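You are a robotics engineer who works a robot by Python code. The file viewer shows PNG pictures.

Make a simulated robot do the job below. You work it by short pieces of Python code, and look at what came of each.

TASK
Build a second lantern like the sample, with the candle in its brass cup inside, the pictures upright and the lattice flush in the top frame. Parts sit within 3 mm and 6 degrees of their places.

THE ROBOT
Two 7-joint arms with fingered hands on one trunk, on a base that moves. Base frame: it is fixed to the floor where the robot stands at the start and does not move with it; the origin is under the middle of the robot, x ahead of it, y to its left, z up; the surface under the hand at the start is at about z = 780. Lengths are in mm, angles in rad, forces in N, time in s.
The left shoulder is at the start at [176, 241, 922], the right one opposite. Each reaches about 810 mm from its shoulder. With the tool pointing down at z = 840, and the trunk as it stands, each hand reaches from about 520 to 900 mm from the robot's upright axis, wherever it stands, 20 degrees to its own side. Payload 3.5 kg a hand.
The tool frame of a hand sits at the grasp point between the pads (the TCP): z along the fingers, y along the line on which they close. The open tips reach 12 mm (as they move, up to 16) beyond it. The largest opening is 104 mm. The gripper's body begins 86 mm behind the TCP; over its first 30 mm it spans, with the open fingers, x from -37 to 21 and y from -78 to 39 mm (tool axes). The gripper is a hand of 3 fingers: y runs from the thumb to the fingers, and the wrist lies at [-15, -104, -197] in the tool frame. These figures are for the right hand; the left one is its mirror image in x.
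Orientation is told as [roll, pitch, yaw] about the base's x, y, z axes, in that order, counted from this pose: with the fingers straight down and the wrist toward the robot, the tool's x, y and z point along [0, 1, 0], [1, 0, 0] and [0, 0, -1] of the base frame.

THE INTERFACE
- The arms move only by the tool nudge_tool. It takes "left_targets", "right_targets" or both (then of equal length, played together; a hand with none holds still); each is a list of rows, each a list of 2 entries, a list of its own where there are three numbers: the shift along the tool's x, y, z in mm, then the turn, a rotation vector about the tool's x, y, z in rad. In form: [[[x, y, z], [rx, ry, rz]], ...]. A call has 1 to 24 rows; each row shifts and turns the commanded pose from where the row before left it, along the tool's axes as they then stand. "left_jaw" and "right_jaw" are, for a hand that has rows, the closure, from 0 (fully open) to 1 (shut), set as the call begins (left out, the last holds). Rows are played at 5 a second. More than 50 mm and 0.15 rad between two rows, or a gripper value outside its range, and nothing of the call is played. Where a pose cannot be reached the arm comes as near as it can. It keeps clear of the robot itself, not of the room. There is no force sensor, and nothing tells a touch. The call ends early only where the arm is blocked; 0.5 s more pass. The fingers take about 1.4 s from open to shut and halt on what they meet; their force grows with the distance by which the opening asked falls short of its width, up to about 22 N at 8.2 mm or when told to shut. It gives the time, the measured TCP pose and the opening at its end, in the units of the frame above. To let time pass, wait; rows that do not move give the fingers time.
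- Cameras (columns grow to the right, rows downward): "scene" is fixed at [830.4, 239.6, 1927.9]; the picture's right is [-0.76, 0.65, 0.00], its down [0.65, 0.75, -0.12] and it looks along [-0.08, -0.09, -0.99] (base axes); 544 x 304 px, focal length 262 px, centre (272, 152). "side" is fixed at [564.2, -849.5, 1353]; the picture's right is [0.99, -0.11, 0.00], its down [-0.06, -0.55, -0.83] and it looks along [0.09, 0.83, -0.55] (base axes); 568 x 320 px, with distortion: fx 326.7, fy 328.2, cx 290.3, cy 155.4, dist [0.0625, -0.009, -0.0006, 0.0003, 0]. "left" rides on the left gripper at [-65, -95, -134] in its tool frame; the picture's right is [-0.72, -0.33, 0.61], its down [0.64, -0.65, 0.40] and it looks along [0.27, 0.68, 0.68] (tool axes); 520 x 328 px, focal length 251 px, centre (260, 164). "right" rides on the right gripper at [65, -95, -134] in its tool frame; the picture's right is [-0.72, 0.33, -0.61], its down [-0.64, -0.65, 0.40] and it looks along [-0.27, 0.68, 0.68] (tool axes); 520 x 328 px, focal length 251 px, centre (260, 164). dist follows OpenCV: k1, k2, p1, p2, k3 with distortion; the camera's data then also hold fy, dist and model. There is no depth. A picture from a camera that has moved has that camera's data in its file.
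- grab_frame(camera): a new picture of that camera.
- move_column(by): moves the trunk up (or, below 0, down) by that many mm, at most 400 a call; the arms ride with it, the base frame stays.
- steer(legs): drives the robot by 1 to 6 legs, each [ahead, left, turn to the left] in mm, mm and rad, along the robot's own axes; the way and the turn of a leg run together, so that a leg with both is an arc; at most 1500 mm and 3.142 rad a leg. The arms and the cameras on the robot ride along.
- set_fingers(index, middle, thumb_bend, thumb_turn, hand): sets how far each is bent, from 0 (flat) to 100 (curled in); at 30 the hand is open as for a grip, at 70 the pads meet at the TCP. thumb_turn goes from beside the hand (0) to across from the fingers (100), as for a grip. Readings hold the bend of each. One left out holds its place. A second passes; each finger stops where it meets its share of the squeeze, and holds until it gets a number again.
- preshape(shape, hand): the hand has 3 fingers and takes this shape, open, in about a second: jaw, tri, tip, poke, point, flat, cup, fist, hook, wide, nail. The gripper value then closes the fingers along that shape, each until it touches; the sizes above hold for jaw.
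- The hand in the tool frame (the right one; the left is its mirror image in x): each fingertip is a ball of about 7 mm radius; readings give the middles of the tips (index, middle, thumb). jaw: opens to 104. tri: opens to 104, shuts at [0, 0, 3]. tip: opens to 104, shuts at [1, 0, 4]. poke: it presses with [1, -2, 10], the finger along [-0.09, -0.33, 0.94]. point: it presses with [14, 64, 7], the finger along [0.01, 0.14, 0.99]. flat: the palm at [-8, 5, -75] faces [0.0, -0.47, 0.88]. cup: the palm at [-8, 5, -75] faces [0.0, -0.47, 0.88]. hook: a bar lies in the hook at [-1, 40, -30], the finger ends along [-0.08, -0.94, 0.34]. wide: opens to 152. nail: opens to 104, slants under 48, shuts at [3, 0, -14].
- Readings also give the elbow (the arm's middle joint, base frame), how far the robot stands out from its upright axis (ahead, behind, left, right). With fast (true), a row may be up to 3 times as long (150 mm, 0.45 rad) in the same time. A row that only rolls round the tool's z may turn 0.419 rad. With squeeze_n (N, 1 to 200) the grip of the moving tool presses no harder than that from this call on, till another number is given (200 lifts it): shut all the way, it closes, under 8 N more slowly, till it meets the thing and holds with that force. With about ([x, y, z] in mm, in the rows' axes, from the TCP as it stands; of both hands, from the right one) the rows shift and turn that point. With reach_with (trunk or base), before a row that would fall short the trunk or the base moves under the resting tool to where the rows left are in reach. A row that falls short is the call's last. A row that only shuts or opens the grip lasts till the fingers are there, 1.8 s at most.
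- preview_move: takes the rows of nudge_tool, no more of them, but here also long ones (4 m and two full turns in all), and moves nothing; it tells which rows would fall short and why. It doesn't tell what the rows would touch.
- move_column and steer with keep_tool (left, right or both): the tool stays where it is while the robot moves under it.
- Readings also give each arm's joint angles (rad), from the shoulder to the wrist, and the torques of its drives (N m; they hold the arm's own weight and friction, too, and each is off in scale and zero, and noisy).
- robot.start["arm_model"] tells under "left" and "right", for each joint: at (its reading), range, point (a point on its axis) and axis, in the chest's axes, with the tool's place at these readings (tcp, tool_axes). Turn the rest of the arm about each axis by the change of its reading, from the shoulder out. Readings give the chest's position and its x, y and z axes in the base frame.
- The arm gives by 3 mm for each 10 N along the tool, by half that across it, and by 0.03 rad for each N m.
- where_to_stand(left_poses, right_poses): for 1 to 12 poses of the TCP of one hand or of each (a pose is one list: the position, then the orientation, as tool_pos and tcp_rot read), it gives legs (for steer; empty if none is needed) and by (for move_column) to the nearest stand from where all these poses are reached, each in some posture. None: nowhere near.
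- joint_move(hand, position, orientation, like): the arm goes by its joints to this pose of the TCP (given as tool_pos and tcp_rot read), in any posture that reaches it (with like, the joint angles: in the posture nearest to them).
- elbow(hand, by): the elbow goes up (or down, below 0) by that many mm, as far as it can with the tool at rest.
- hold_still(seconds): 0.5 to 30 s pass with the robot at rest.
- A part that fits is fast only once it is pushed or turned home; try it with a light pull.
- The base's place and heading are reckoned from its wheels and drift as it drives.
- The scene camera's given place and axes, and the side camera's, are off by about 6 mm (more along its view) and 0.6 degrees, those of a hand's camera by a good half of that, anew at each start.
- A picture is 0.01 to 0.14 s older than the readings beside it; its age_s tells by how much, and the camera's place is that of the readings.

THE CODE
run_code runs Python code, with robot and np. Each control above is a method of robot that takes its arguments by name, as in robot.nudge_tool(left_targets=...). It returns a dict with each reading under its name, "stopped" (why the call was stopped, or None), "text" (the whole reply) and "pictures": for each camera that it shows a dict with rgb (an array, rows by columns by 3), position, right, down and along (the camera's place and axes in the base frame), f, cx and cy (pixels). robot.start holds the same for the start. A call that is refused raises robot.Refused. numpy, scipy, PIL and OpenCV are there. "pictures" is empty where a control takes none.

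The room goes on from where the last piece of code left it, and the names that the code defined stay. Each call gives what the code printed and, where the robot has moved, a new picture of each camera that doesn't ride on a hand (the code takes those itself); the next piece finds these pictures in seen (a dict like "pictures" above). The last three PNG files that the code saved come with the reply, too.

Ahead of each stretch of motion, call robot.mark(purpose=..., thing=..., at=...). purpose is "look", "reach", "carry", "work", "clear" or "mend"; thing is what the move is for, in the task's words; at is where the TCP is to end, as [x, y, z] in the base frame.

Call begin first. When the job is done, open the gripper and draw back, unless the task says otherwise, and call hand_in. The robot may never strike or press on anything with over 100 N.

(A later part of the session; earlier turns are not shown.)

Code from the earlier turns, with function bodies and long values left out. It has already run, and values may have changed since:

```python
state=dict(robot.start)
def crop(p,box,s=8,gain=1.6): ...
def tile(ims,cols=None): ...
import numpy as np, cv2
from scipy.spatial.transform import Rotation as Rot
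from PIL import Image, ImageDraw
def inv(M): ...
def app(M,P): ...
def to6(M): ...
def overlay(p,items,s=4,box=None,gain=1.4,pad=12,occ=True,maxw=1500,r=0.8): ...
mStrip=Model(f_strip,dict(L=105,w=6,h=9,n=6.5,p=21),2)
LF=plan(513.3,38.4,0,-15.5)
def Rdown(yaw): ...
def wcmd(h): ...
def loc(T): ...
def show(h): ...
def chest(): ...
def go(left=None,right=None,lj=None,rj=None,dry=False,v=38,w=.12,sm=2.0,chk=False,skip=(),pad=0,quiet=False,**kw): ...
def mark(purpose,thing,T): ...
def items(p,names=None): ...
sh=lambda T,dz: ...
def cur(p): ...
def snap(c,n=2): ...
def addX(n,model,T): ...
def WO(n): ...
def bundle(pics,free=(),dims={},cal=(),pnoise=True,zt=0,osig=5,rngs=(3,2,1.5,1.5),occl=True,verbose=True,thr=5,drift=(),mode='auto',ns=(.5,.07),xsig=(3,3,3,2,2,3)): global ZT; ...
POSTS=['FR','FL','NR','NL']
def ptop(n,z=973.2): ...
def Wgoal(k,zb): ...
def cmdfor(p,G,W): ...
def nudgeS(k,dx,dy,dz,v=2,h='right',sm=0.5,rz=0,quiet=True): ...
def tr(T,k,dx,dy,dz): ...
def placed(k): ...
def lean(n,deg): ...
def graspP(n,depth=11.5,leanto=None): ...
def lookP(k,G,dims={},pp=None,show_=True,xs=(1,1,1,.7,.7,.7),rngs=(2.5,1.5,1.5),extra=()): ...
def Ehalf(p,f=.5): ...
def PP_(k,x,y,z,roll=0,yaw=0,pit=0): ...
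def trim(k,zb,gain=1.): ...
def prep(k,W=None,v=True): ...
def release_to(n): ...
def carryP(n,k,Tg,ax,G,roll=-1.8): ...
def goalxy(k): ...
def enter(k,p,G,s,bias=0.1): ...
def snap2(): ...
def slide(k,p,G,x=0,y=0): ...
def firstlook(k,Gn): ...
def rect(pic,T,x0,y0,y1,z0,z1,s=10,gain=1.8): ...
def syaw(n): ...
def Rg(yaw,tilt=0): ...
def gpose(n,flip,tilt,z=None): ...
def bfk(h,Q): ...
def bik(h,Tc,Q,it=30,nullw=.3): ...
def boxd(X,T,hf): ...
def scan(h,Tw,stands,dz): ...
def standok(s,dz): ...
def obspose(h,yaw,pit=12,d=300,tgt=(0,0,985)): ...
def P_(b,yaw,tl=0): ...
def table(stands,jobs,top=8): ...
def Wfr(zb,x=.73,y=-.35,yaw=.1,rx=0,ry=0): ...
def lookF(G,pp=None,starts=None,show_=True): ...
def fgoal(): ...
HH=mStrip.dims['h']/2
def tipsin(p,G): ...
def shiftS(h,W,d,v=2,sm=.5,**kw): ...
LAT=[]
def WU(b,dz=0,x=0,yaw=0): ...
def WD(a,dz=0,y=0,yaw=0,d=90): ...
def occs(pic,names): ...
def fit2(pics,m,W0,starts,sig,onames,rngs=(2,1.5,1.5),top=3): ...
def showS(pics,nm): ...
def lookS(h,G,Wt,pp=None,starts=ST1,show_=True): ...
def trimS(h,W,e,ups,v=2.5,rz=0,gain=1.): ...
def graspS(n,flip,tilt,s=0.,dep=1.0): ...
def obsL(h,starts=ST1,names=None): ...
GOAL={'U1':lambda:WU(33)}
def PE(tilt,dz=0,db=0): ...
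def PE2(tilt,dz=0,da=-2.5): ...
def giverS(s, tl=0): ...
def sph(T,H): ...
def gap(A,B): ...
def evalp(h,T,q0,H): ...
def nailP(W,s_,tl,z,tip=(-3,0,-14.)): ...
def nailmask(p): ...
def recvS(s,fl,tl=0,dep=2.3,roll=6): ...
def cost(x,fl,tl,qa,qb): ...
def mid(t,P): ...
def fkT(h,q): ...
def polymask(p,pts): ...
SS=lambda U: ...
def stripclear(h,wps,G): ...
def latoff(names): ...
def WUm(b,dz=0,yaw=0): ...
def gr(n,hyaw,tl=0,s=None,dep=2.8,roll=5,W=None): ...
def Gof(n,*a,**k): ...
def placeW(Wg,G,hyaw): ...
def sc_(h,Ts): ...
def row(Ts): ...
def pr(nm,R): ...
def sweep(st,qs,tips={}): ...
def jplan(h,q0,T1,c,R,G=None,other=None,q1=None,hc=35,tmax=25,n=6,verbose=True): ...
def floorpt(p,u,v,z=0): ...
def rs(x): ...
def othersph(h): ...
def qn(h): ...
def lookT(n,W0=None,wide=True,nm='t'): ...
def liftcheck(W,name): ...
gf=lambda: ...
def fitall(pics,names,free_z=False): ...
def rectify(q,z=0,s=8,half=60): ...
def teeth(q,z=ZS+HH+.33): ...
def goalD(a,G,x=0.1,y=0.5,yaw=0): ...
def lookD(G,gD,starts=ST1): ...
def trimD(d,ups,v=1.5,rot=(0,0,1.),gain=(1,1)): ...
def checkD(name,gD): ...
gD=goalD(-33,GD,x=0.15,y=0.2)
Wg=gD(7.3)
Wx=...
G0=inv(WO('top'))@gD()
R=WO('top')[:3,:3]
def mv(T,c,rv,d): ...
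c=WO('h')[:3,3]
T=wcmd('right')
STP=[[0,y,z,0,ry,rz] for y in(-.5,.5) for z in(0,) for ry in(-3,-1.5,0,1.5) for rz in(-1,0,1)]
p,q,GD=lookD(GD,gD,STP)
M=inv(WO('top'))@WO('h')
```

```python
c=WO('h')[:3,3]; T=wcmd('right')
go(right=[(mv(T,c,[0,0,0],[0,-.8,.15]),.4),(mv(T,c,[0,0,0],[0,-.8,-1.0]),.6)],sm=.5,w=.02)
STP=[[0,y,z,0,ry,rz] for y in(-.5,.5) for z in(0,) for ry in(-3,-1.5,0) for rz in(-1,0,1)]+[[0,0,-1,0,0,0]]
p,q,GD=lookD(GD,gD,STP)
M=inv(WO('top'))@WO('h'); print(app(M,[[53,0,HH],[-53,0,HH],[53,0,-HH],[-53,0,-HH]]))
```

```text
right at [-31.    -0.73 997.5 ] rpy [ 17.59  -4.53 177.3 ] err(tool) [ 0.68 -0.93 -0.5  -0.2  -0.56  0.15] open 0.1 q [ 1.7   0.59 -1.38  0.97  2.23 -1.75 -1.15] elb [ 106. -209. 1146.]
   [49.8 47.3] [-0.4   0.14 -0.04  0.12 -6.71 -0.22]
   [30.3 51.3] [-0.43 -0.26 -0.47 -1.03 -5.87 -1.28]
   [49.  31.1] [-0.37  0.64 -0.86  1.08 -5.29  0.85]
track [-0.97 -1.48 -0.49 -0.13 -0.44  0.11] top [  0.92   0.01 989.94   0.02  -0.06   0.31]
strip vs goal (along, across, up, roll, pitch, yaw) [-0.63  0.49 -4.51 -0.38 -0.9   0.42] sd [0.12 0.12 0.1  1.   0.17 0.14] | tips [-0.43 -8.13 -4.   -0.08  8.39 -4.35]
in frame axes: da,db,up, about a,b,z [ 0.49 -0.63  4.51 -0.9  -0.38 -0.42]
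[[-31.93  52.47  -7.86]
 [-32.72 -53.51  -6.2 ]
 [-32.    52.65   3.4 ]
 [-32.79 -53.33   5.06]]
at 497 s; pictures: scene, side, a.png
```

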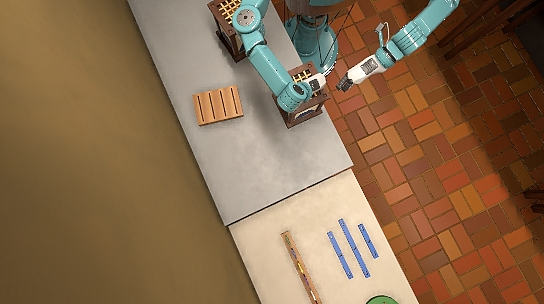

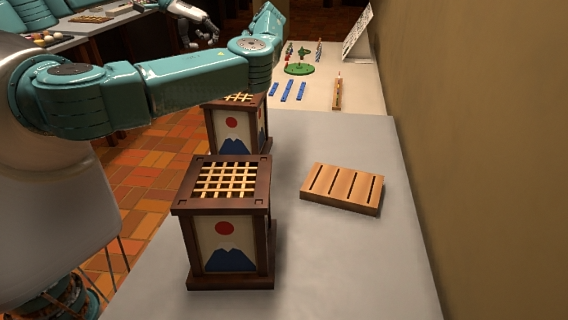

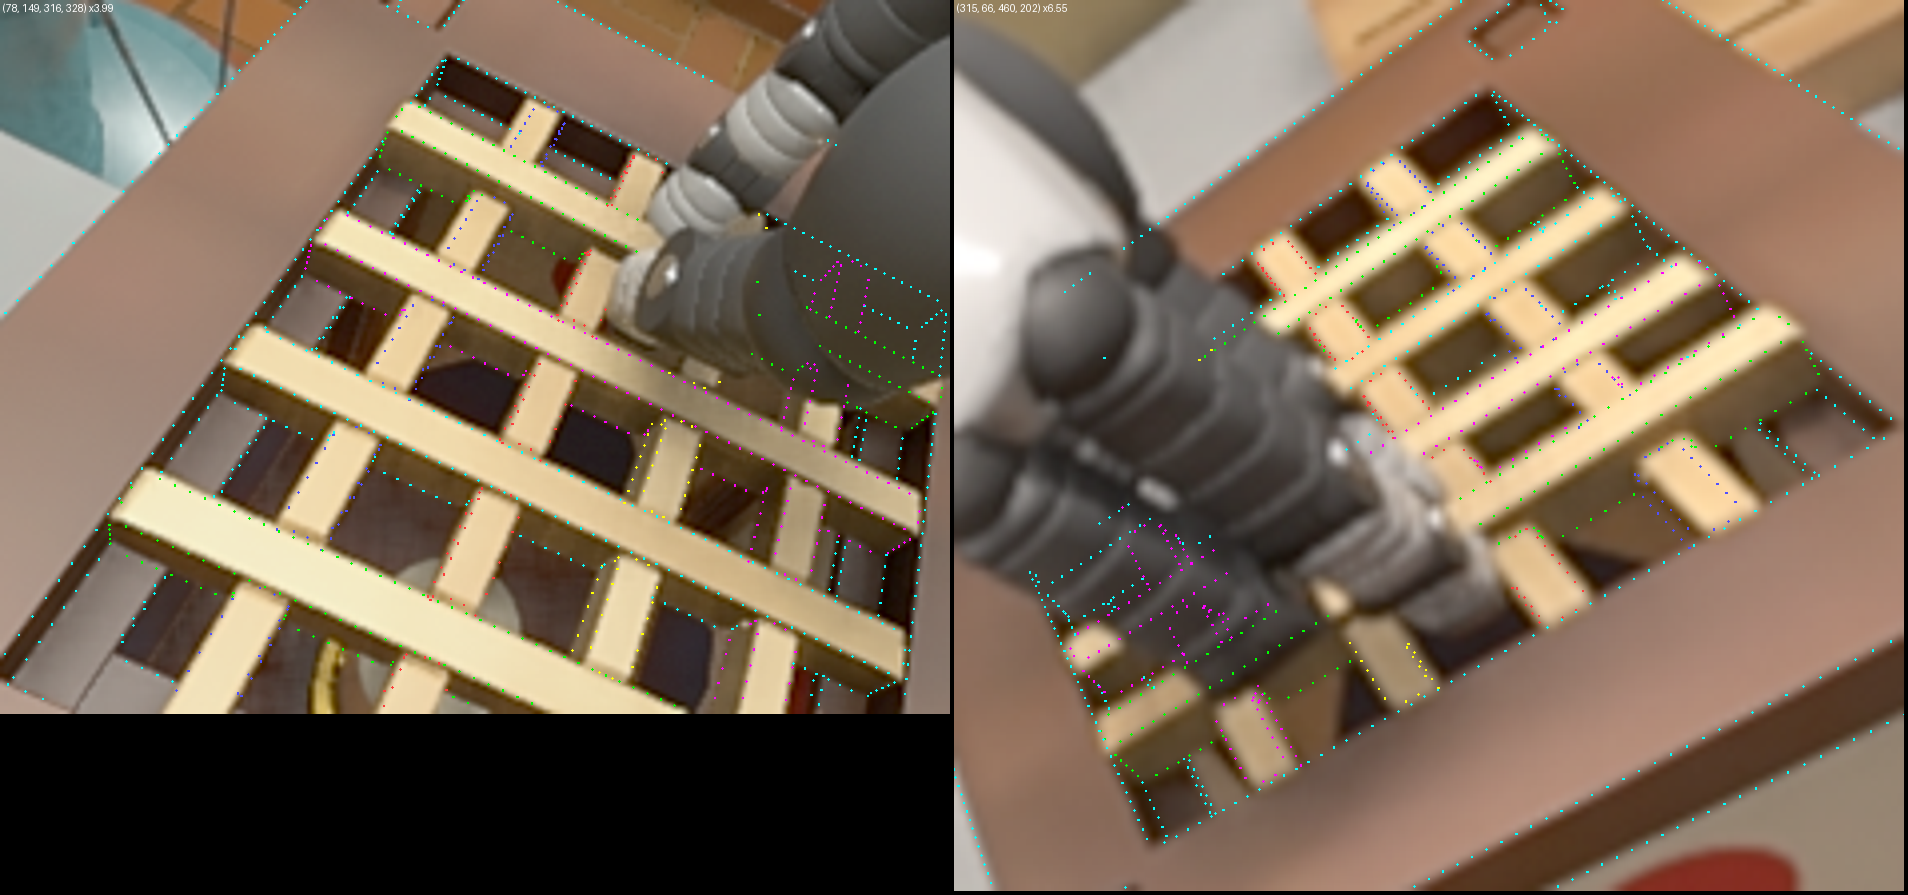

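```python
c=WO('h')[:3,3]; T=wcmd('right')
go(right=[(mv(T,c,[0,0,0],[-.2,.35,-1.6]),.6)],sm=.5,w=.02)
STP=[[0,y,z,0,ry,rz] for y in(-.5,.5) for z in(0,) for ry in(-1.5,0,1.5) for rz in(-1,0,1)]+[[0,0,-1,0,0,0]]
p,q,GD=lookD(GD,gD,STP)
M=inv(WO('top'))@WO('h'); print(app(M,[[53,0,HH],[-53,0,HH],[53,0,-HH],[-53,0,-HH]]))
```

```text
right at [-31.26   0.23 994.9 ] rpy [ 17.59  -4.53 177.41] err(tool) [-0.22 -0.93  0.27 -0.16 -0.56  0.04] open 0.1 q [ 1.7   0.58 -1.38  0.97  2.23 -1.75 -1.15] elb [ 107. -209. 1142.]
   [47.1 44.3] [-0.43 -0.22  0.27  0.18 -1.17 -0.55]
track [-1.15 -1.09 -0.09 -0.16 -0.39  0.14] top [  0.98   0.1  989.88   0.01  -0.07   0.22]
strip vs goal (along, across, up, roll, pitch, yaw) [-0.8  -0.42 -2.32 -0.15 -2.11 -0.18] sd [0.12 0.12 0.1  1.   0.17 0.14] | tips [-0.01 -7.92 -4.25  0.17  8.6  -4.65]
in frame axes: da,db,up, about a,b,z [-0.42 -0.8   2.32 -2.11 -0.15  0.18]
[[-33.42  52.16 -11.18]
 [-33.09 -53.77  -7.27]
 [-33.45  52.57   0.08]
 [-33.12 -53.35   3.99]]
at 498 s; pictures: scene, side, a.png
```

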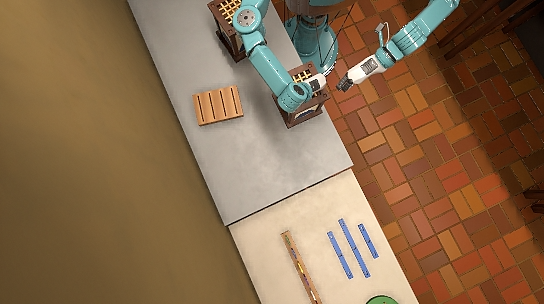

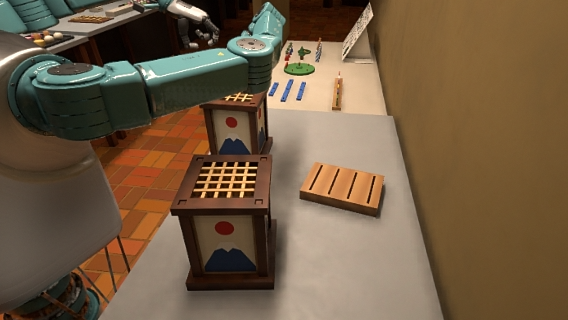

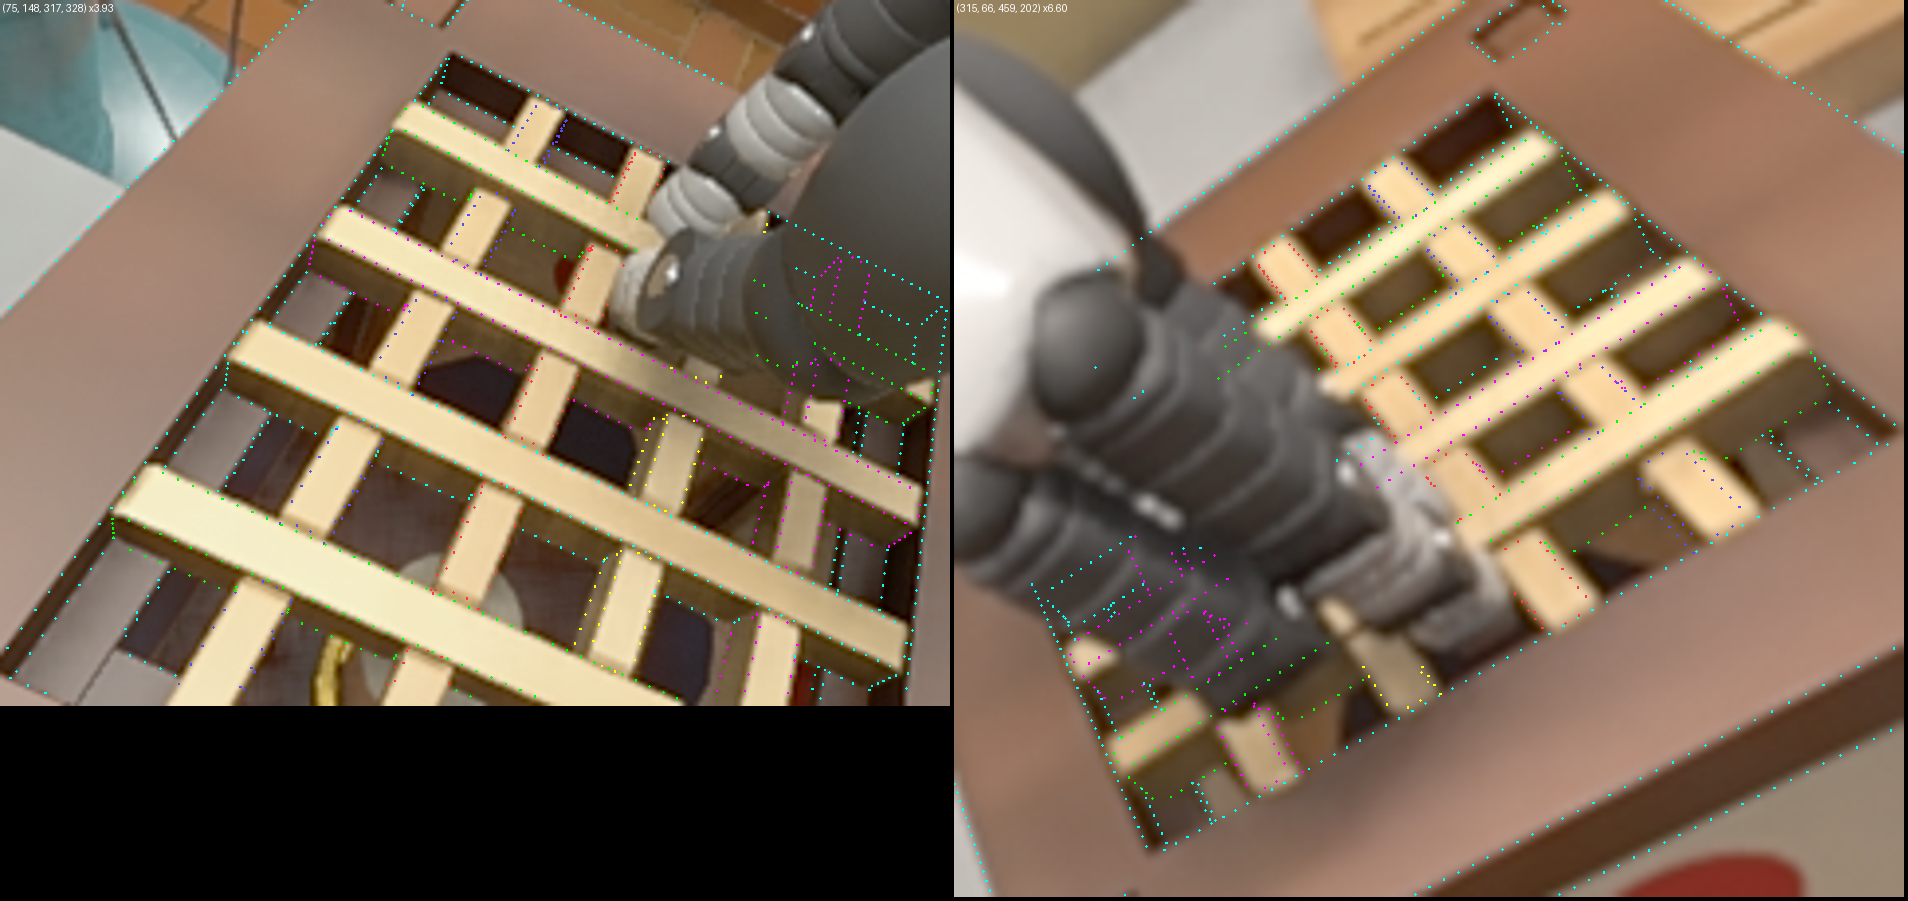

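```python
T=wcmd('right').copy(); T[:3,3]+=LF[:3,:3]@np.array([-.7,.3,.3])
mark('clear','last notch-down lattice strip',sh(T,30))
go(right=[(T,.6)],rj=0.94,sm=.5,pad=2)
print(np.array(state['right_fingertips']).ravel())
p=snap('right',3); q=snap('left',3)
tile([crop(p,(75,148,317,328),4,1.1),crop(q,(315,66,459,202),6,1.0)]).save('b.png')
```

```text
right at [-31.26   0.23 995.  ] rpy [ 17.59  -4.53 177.41] err(tool) [-0.01 -1.65  0.49 -0.16 -0.56  0.04] open 6.0 q [ 1.7   0.58 -1.38  0.97  2.23 -1.75 -1.15] elb [ 107. -209. 1142.]
[  1.4  12.1   4.9  -8.9  -3.4 -52.7   0.7 -12.3   2.9]
at 499 s; pictures: scene, side, b.png
```

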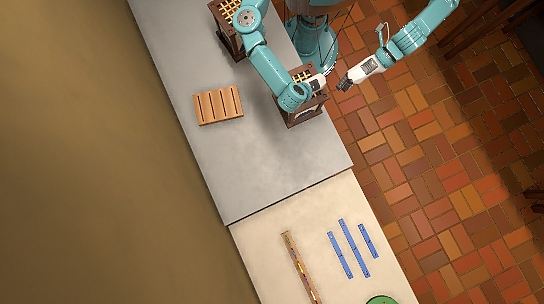

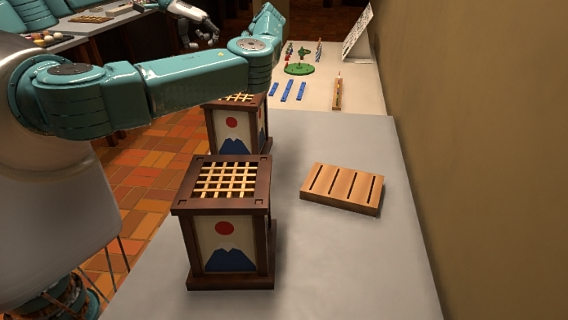

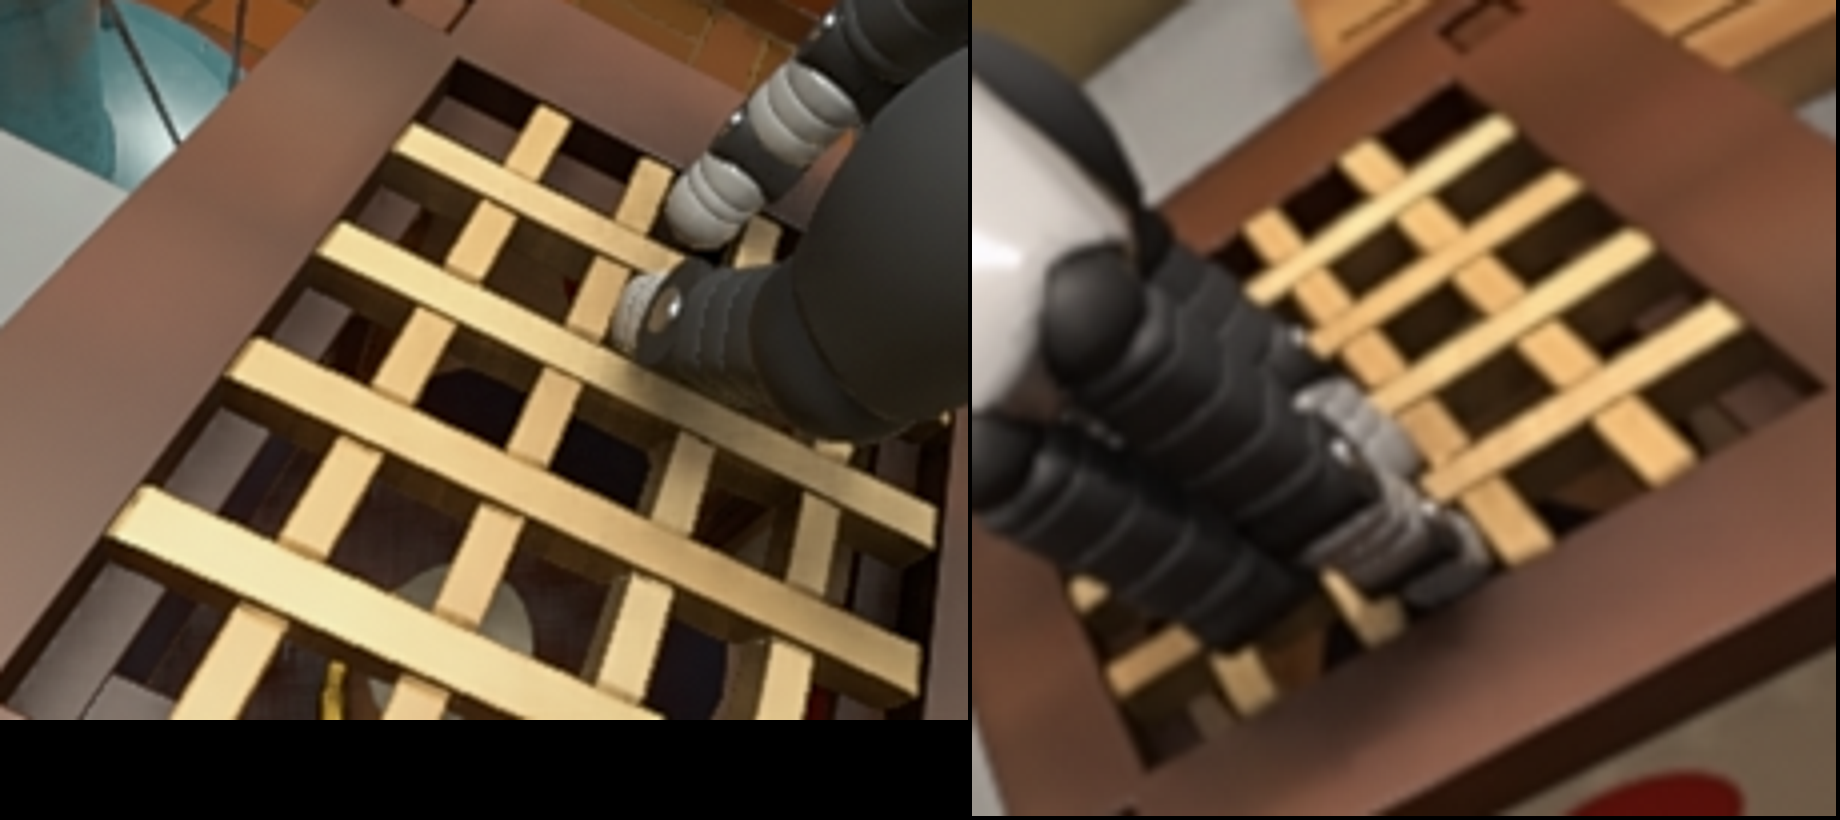

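```python
T=wcmd('right'); A=LF[:3,:3]
Ta=T.copy(); Ta[:3,3]+=A@np.array([-.5,1.2,7]); Tb=T.copy(); Tb[:3,3]+=A@np.array([0,1.5,14]); Tc=T.copy(); Tc[:3,3]+=A@np.array([12,-22,48])
go(right=[(Ta,2.5),(Tb,6),(Tc,14)],dry=True,sm=.7)
go(right=[(Ta,2.5),(Tb,6),(Tc,14)],sm=.7)
p,q=checkD('D4',gD); teeth(q); LAT.append('D4'); GOAL['D4']=gD
```

```text
right 8 rows ikerr 0 margin (np.float64(0.24), 6, 5) q [ 1.83  0.67 -1.48  1.07  2.35 -1.77 -1.09] elb [ 125. -227. 1174.] {('lantern', 'hand'): (-4, 0, 20)}
arm-arm 37.0
every row is in reach
right at [ -20.77  -21.62 1043.4 ] rpy [ 17.48  -4.53 177.3 ] err(tool) [ 0.   -0.11  0.19 -0.2  -0.68  0.15] open 6.8 q [ 1.76  0.66 -1.33  1.08  2.26 -1.81 -1.05] elb [ 127. -226. 1159.]
top [  0.68  -0.32 989.97  -0.01  -0.09   0.15]
   [60.9 61.7] [-0.62  0.22 -0.48 -0.69  0.35  0.09]
   [60.4 60.7] [-0.74  0.05 -0.23 -0.44 -0.04 -0.16]
   [20.6 59.9] [-0.31 -0.88 -1.81 -1.16  0.08  0.21]
D4 da,db,up, about a,b,z [ 0.22 -0.62  0.81  0.35 -0.69 -0.09]
33 b off [0.1  0.18 0.21 0.25 0.26] w 7.14 at a=-33,-11,11,33: [0.14 0.18 0.22 0.26]
11 b off [ 0.   -0.01  0.    0.11  2.58] w 6.1 at a=-33,-11,11,33: [-0.28  0.26  0.8   1.34]
-11 b off [-0.32 -0.32 -0.38 -0.34 -0.54] w 6.88 at a=-33,-11,11,33: [-0.31 -0.35 -0.4  -0.45]
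-33 b off [-0.08 -0.12 -0.01 -2.77 -5.41] w 4.99 at a=-33,-11,11,33: [ 0.39 -0.97 -2.34 -3.7 ]
at 501 s; pictures: scene, side, a.png, c.png
```

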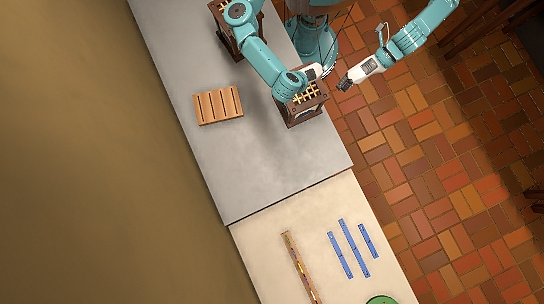

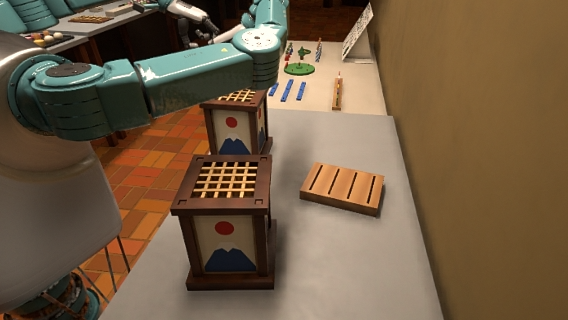

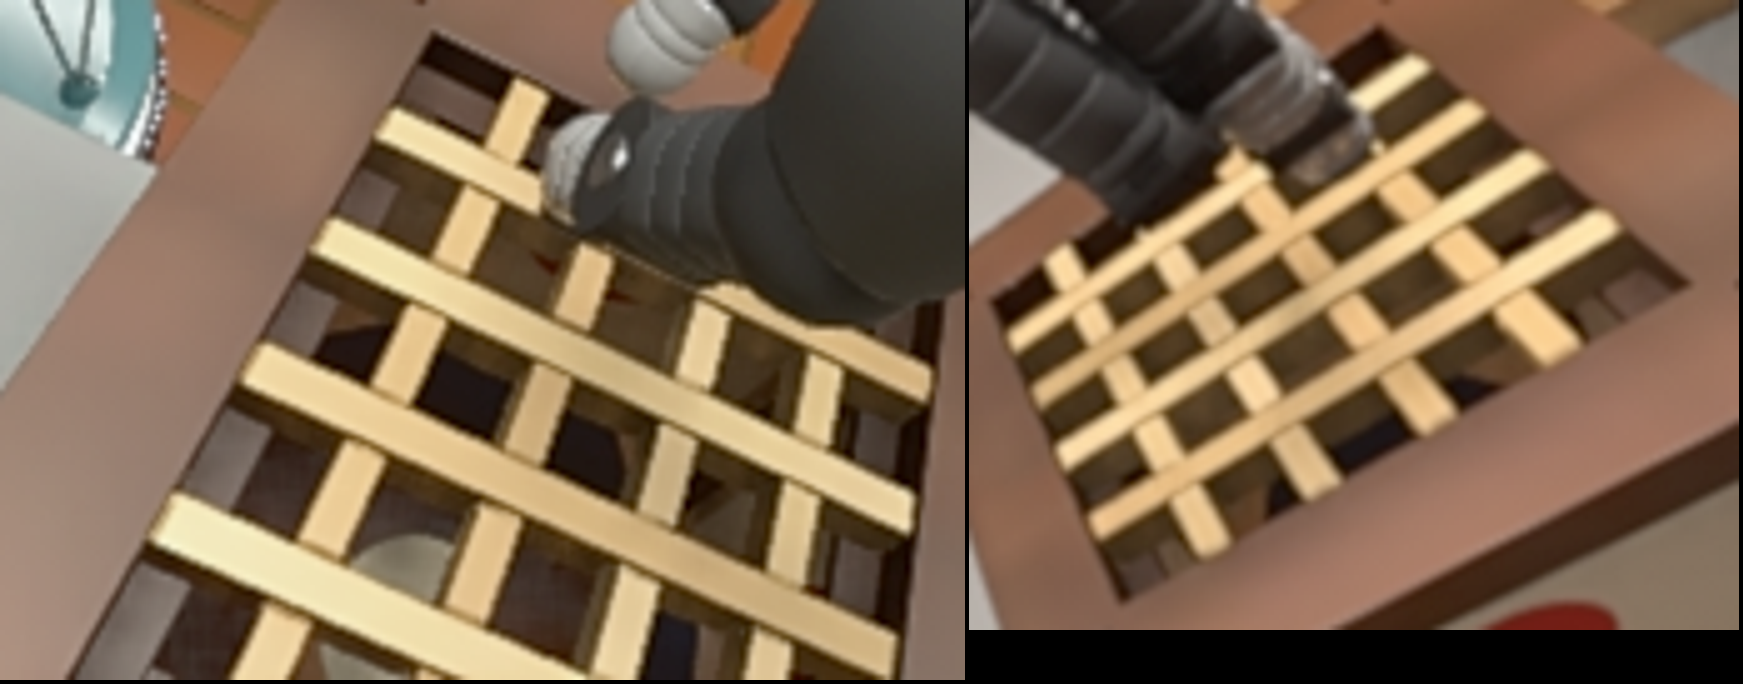

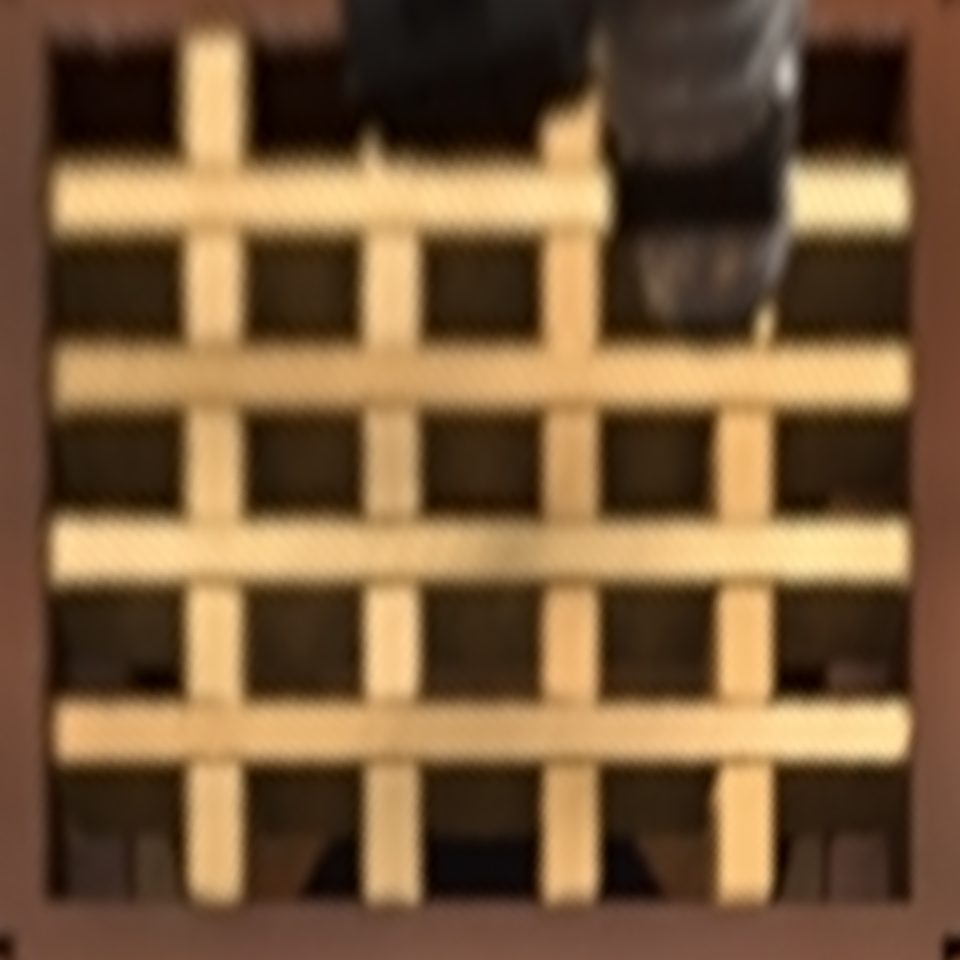

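```python
for n in LAT:
    W0=WO(n); oth=['top']+[m for m in LAT if m!=n]
    import io,contextlib
    with contextlib.redirect_stdout(io.StringIO()):
        Wn=fit2([p,q],mStrip,W0,[[0,y,z,0,0,0] for y in(-.6,0,.6) for z in(-.7,.7)],(1,1,1.5,2,1,1),oth,top=1)
    M=inv(WO('top'))@Wn; e=app(M,[[53,0,0],[-53,0,0]]); print(n,'centre',M[:3,3].round(1),'top edge at ends',(e[:,2]+HH).round(1))
show('left'); show('right')
cp,cR=chest()
TRe=wcmd('right').copy(); TRe[:3,:3]=LF[:3,:3]@Rdown(125); TRe[:3,3]=app(LF,[[170,-90,1130]])[0]
TLe=wcmd('left').copy(); TLe[:3,3]+=LF[:3,:3]@np.array([-110,-10,45])
TRm=wcmd('right').copy(); TRm[:3,3]+=LF[:3,:3]@np.array([25,-12,35])
go(left=[TLe],right=[TRm,TRe],dry=True)
```

```text
U1 centre [ 0.5 33.2 -6.4] top edge at ends [-0.6 -1. ]
U2 centre [ 0.5 11.  -6.5] top edge at ends [-1.  -0.7]
U3 centre [ -0.5 -11.5  -5.2] top edge at ends [0.5 0.3]
U4 centre [ -0.2 -33.   -4.7] top edge at ends [0.2 1.5]
D1 centre [32.8  0.2 -5.5] top edge at ends [0.  0.2]
D2 centre [11.3  0.2 -4.7] top edge at ends [0.7 1.2]
D3 centre [-10.3  -0.8  -5.2] top edge at ends [0.5 0.4]
D4 centre [-32.6  -0.7  -5.1] top edge at ends [0.8 0.2]
left at [-108.13   83.66 1081.4 ] rpy [ -0.34 -12.09   9.65] err(tool) [0.82 0.2  0.14 0.   0.   0.  ] open 29.2 q [ 1.85  0.1  -1.37  1.1   1.74 -0.96 -0.21] elb [-501.  -42. 1189.]
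right at [ -20.77  -21.62 1043.4 ] rpy [ 17.48  -4.53 177.3 ] err(tool) [ 0.   -0.11  0.19 -0.2  -0.68  0.15] open 6.8 q [ 1.76  0.66 -1.33  1.08  2.26 -1.81 -1.05] elb [ 127. -226. 1159.]
left 12 rows ikerr 0 margin (np.float64(0.51), 2, 0) q [ 1.9   0.44 -1.31  1.45  1.81 -1.06 -0.15] elb [-603.  -43. 1202.] {}
right 12 rows ikerr 0 margin (np.float64(0.16), 6, 1) q [ 2.14  1.32 -1.46  1.5   2.   -1.53 -0.54] elb [ 209. -410. 1191.] {}
arm-arm 61.0
every row is in reach
at 501 s; pictures: scene, side
```

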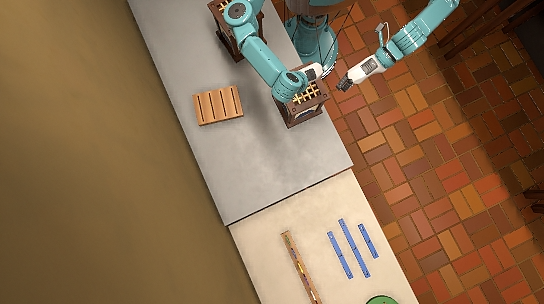

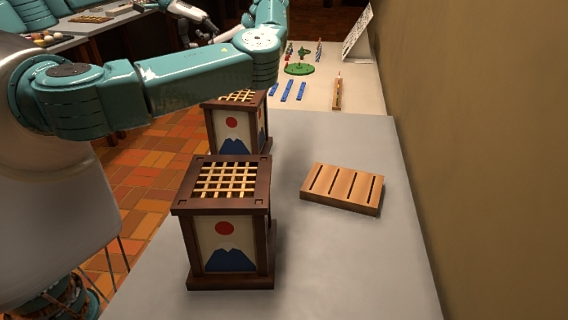

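```python
TLe=wcmd('left').copy(); TLe[:3,3]+=LF[:3,:3]@np.array([-80,-5,50])
mark('clear','finished lantern',TRe)
go(left=[TLe],right=[TRm,TRe],lj=0.1,rj=0.1,v=32,pad=1)
p=snap('right',5); q=snap('left',5); s=snap('side',6); c=snap('scene',6)
tile([crop(p,(0,0,520,328),1.8,1.1),crop(q,(0,0,520,328),1.8,1.1)]).save('a.png')
tile([crop(s,(150,70,310,300),4,1.3),crop(c,(190,0,350,140),6,1.3)]).save('b.png')
```

```text
left at [-190.13   78.19 1134.2 ] rpy [ -0.34 -12.09   9.65] err(tool) [ 0.67 -1.21 -3.02 -0.   -0.   -0.  ] open 95.0 q [ 1.91  0.34 -1.29  1.33  1.79 -1.08 -0.17] elb [-571.  -43. 1205.]
right at [ 171.63  -90.26 1129.7 ] rpy [ -0.23   0.   125.22] err(tool) [-1.19 -1.15  0.3  -0.   -0.23 -0.22] open 93.6 q [ 2.    1.32 -1.29  1.5   1.96 -1.56 -0.53] elb [ 208. -403. 1183.]
at 504 s; pictures: scene, side, a.png, b.png
```

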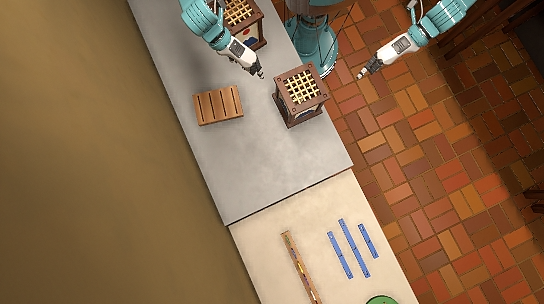

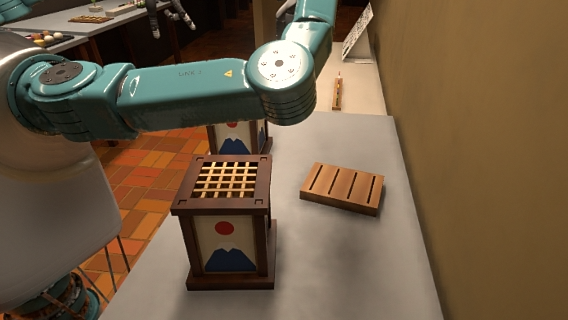

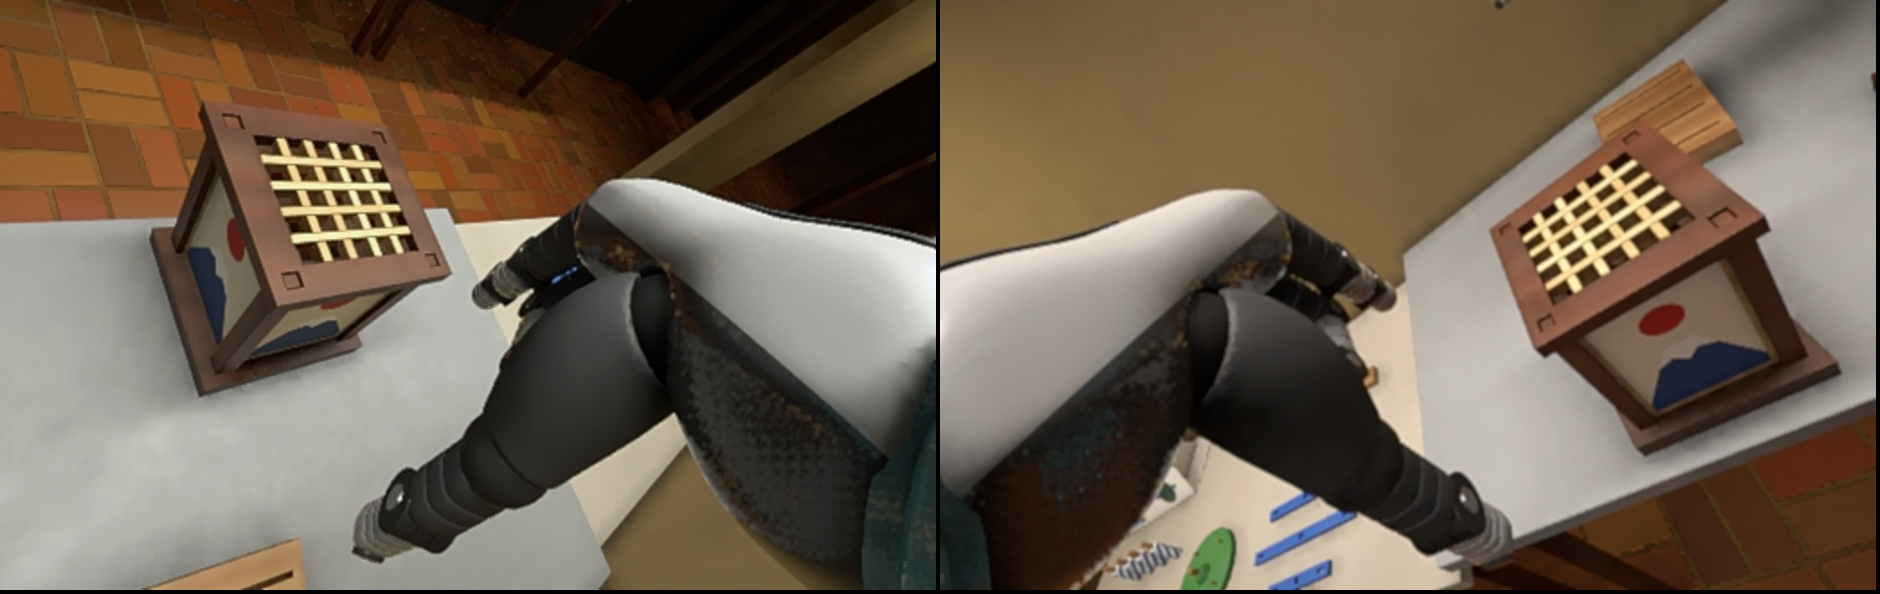

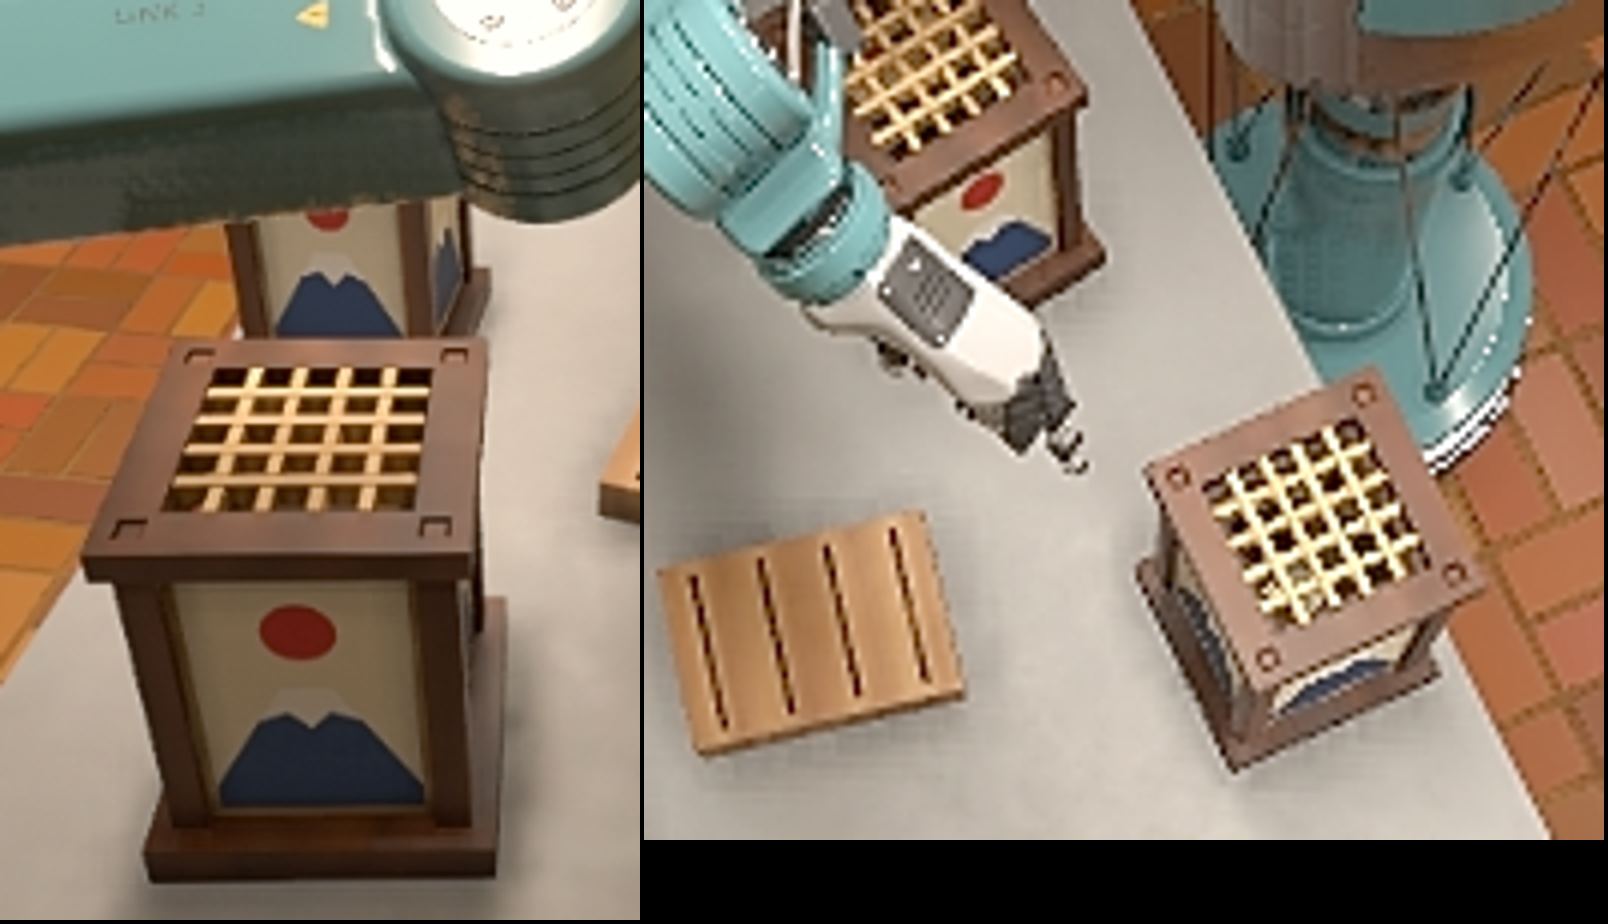

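```python
try:
    bundle([(p,['top','base']+POSTS),(q,['top','base']+POSTS)],free=['top'],xsig=(1,1,1,.3,.3,.5),verbose=False,rngs=(3,2,1.5))
    print('top',to6(loc(WO('top'))),'base',to6(loc(WO('base'))))
except Exception as e: print(e)
s0=np.array(robot.start['pictures']['side']['rgb']); s1=s['rgb']
def cr(im,b,k): return Image.fromarray(np.clip(im[b[1]:b[3],b[0]:b[2]].astype(float)*1.3,0,255).astype(np.uint8)).resize(((b[2]-b[0])*k,(b[3]-b[1])*k),Image.BICUBIC)
b=(160,140,400,300); tile([cr(s0,b,3),cr(s1,b,3)]).save('a.png')
g=lambda im:im[150:295,165:285].astype(np.float32).mean(2)
print('sample shift px',cv2.phaseCorrelate(g(s0),g(s1)))
tile([crop(p,(75,45,260,225),5,1.1),crop(q,(295,55,505,255),4.5,1.1)]).save('b.png')
```

```text
top [  0.95  -0.44 989.89  -0.    -0.1    0.16] base [  0.65  -0.56 803.85   0.     0.     0.07]
sample shift px ((-0.018683913228471738, -0.011033687686278881), 0.7612611618041992)
at 504 s; pictures: a.png, b.png
```

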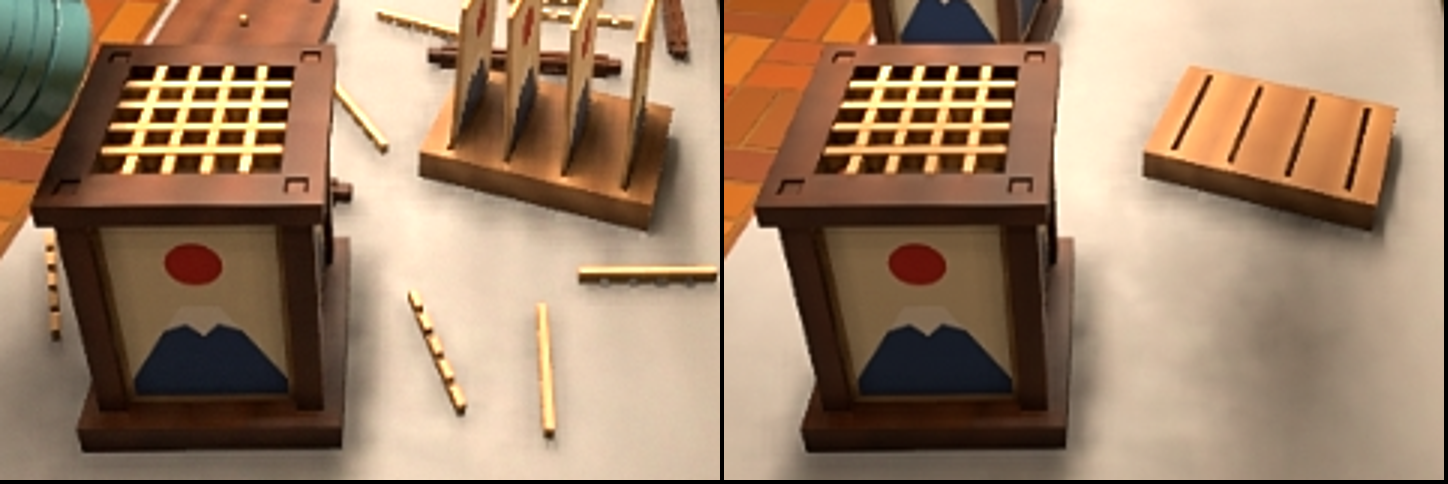

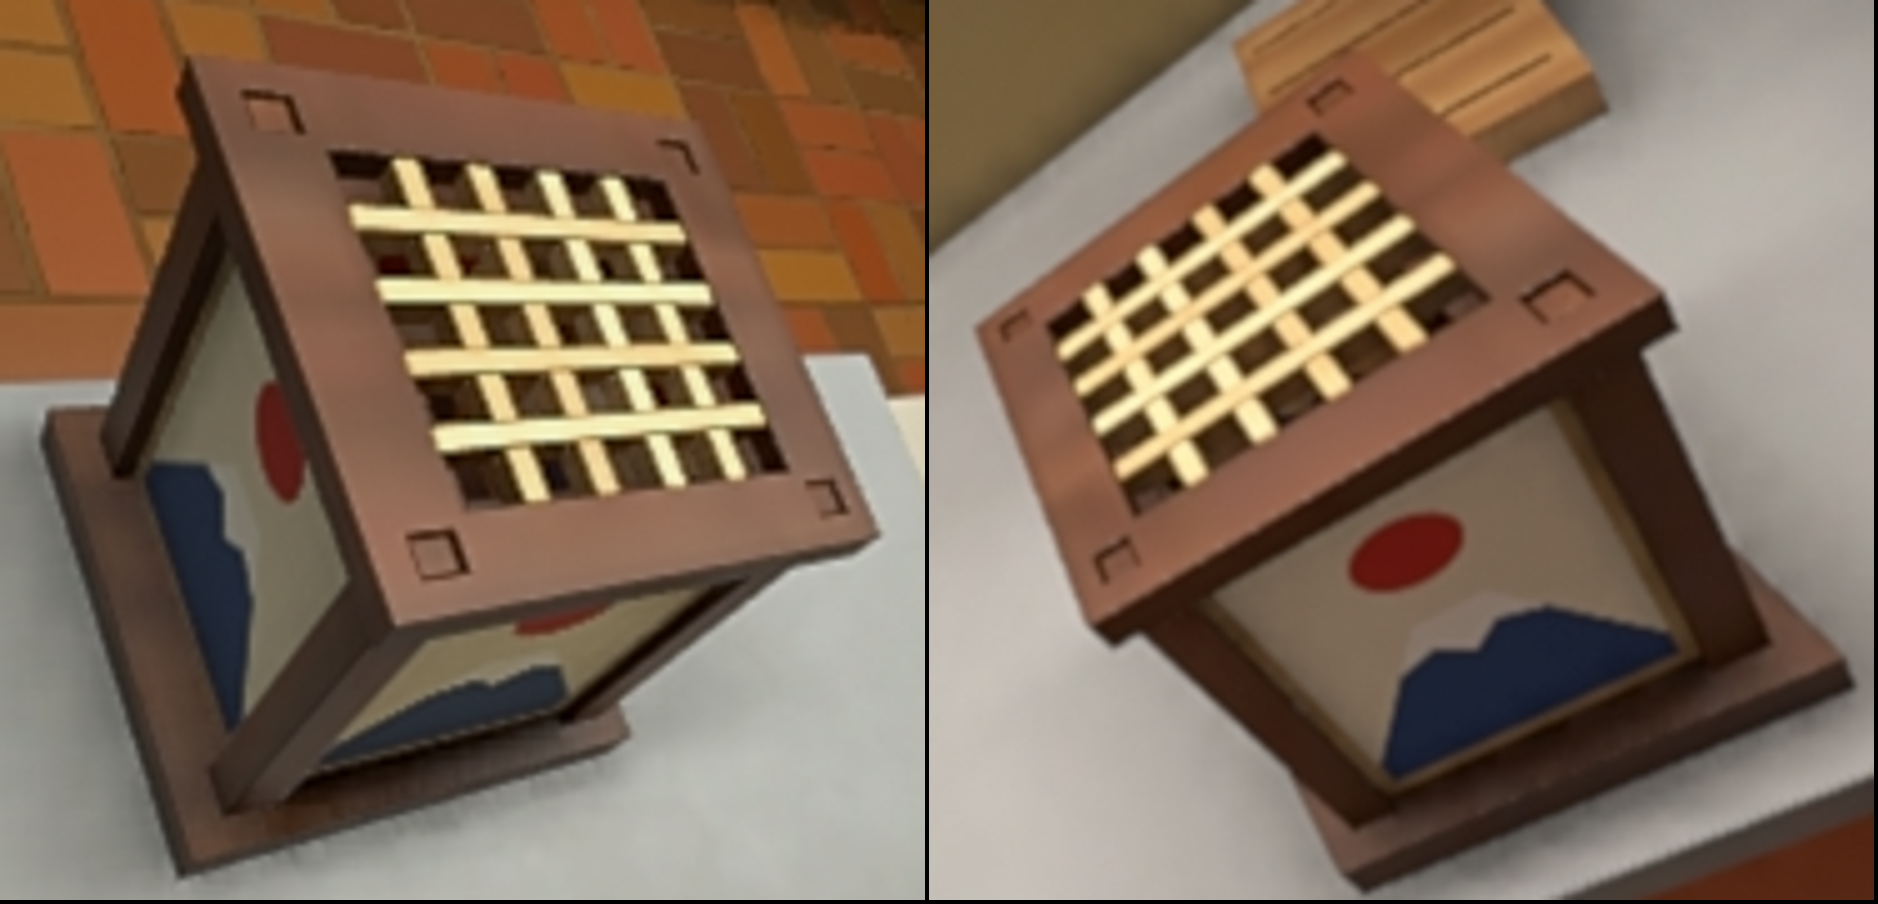

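Request:
hand_in()

```text
Handed in.
```

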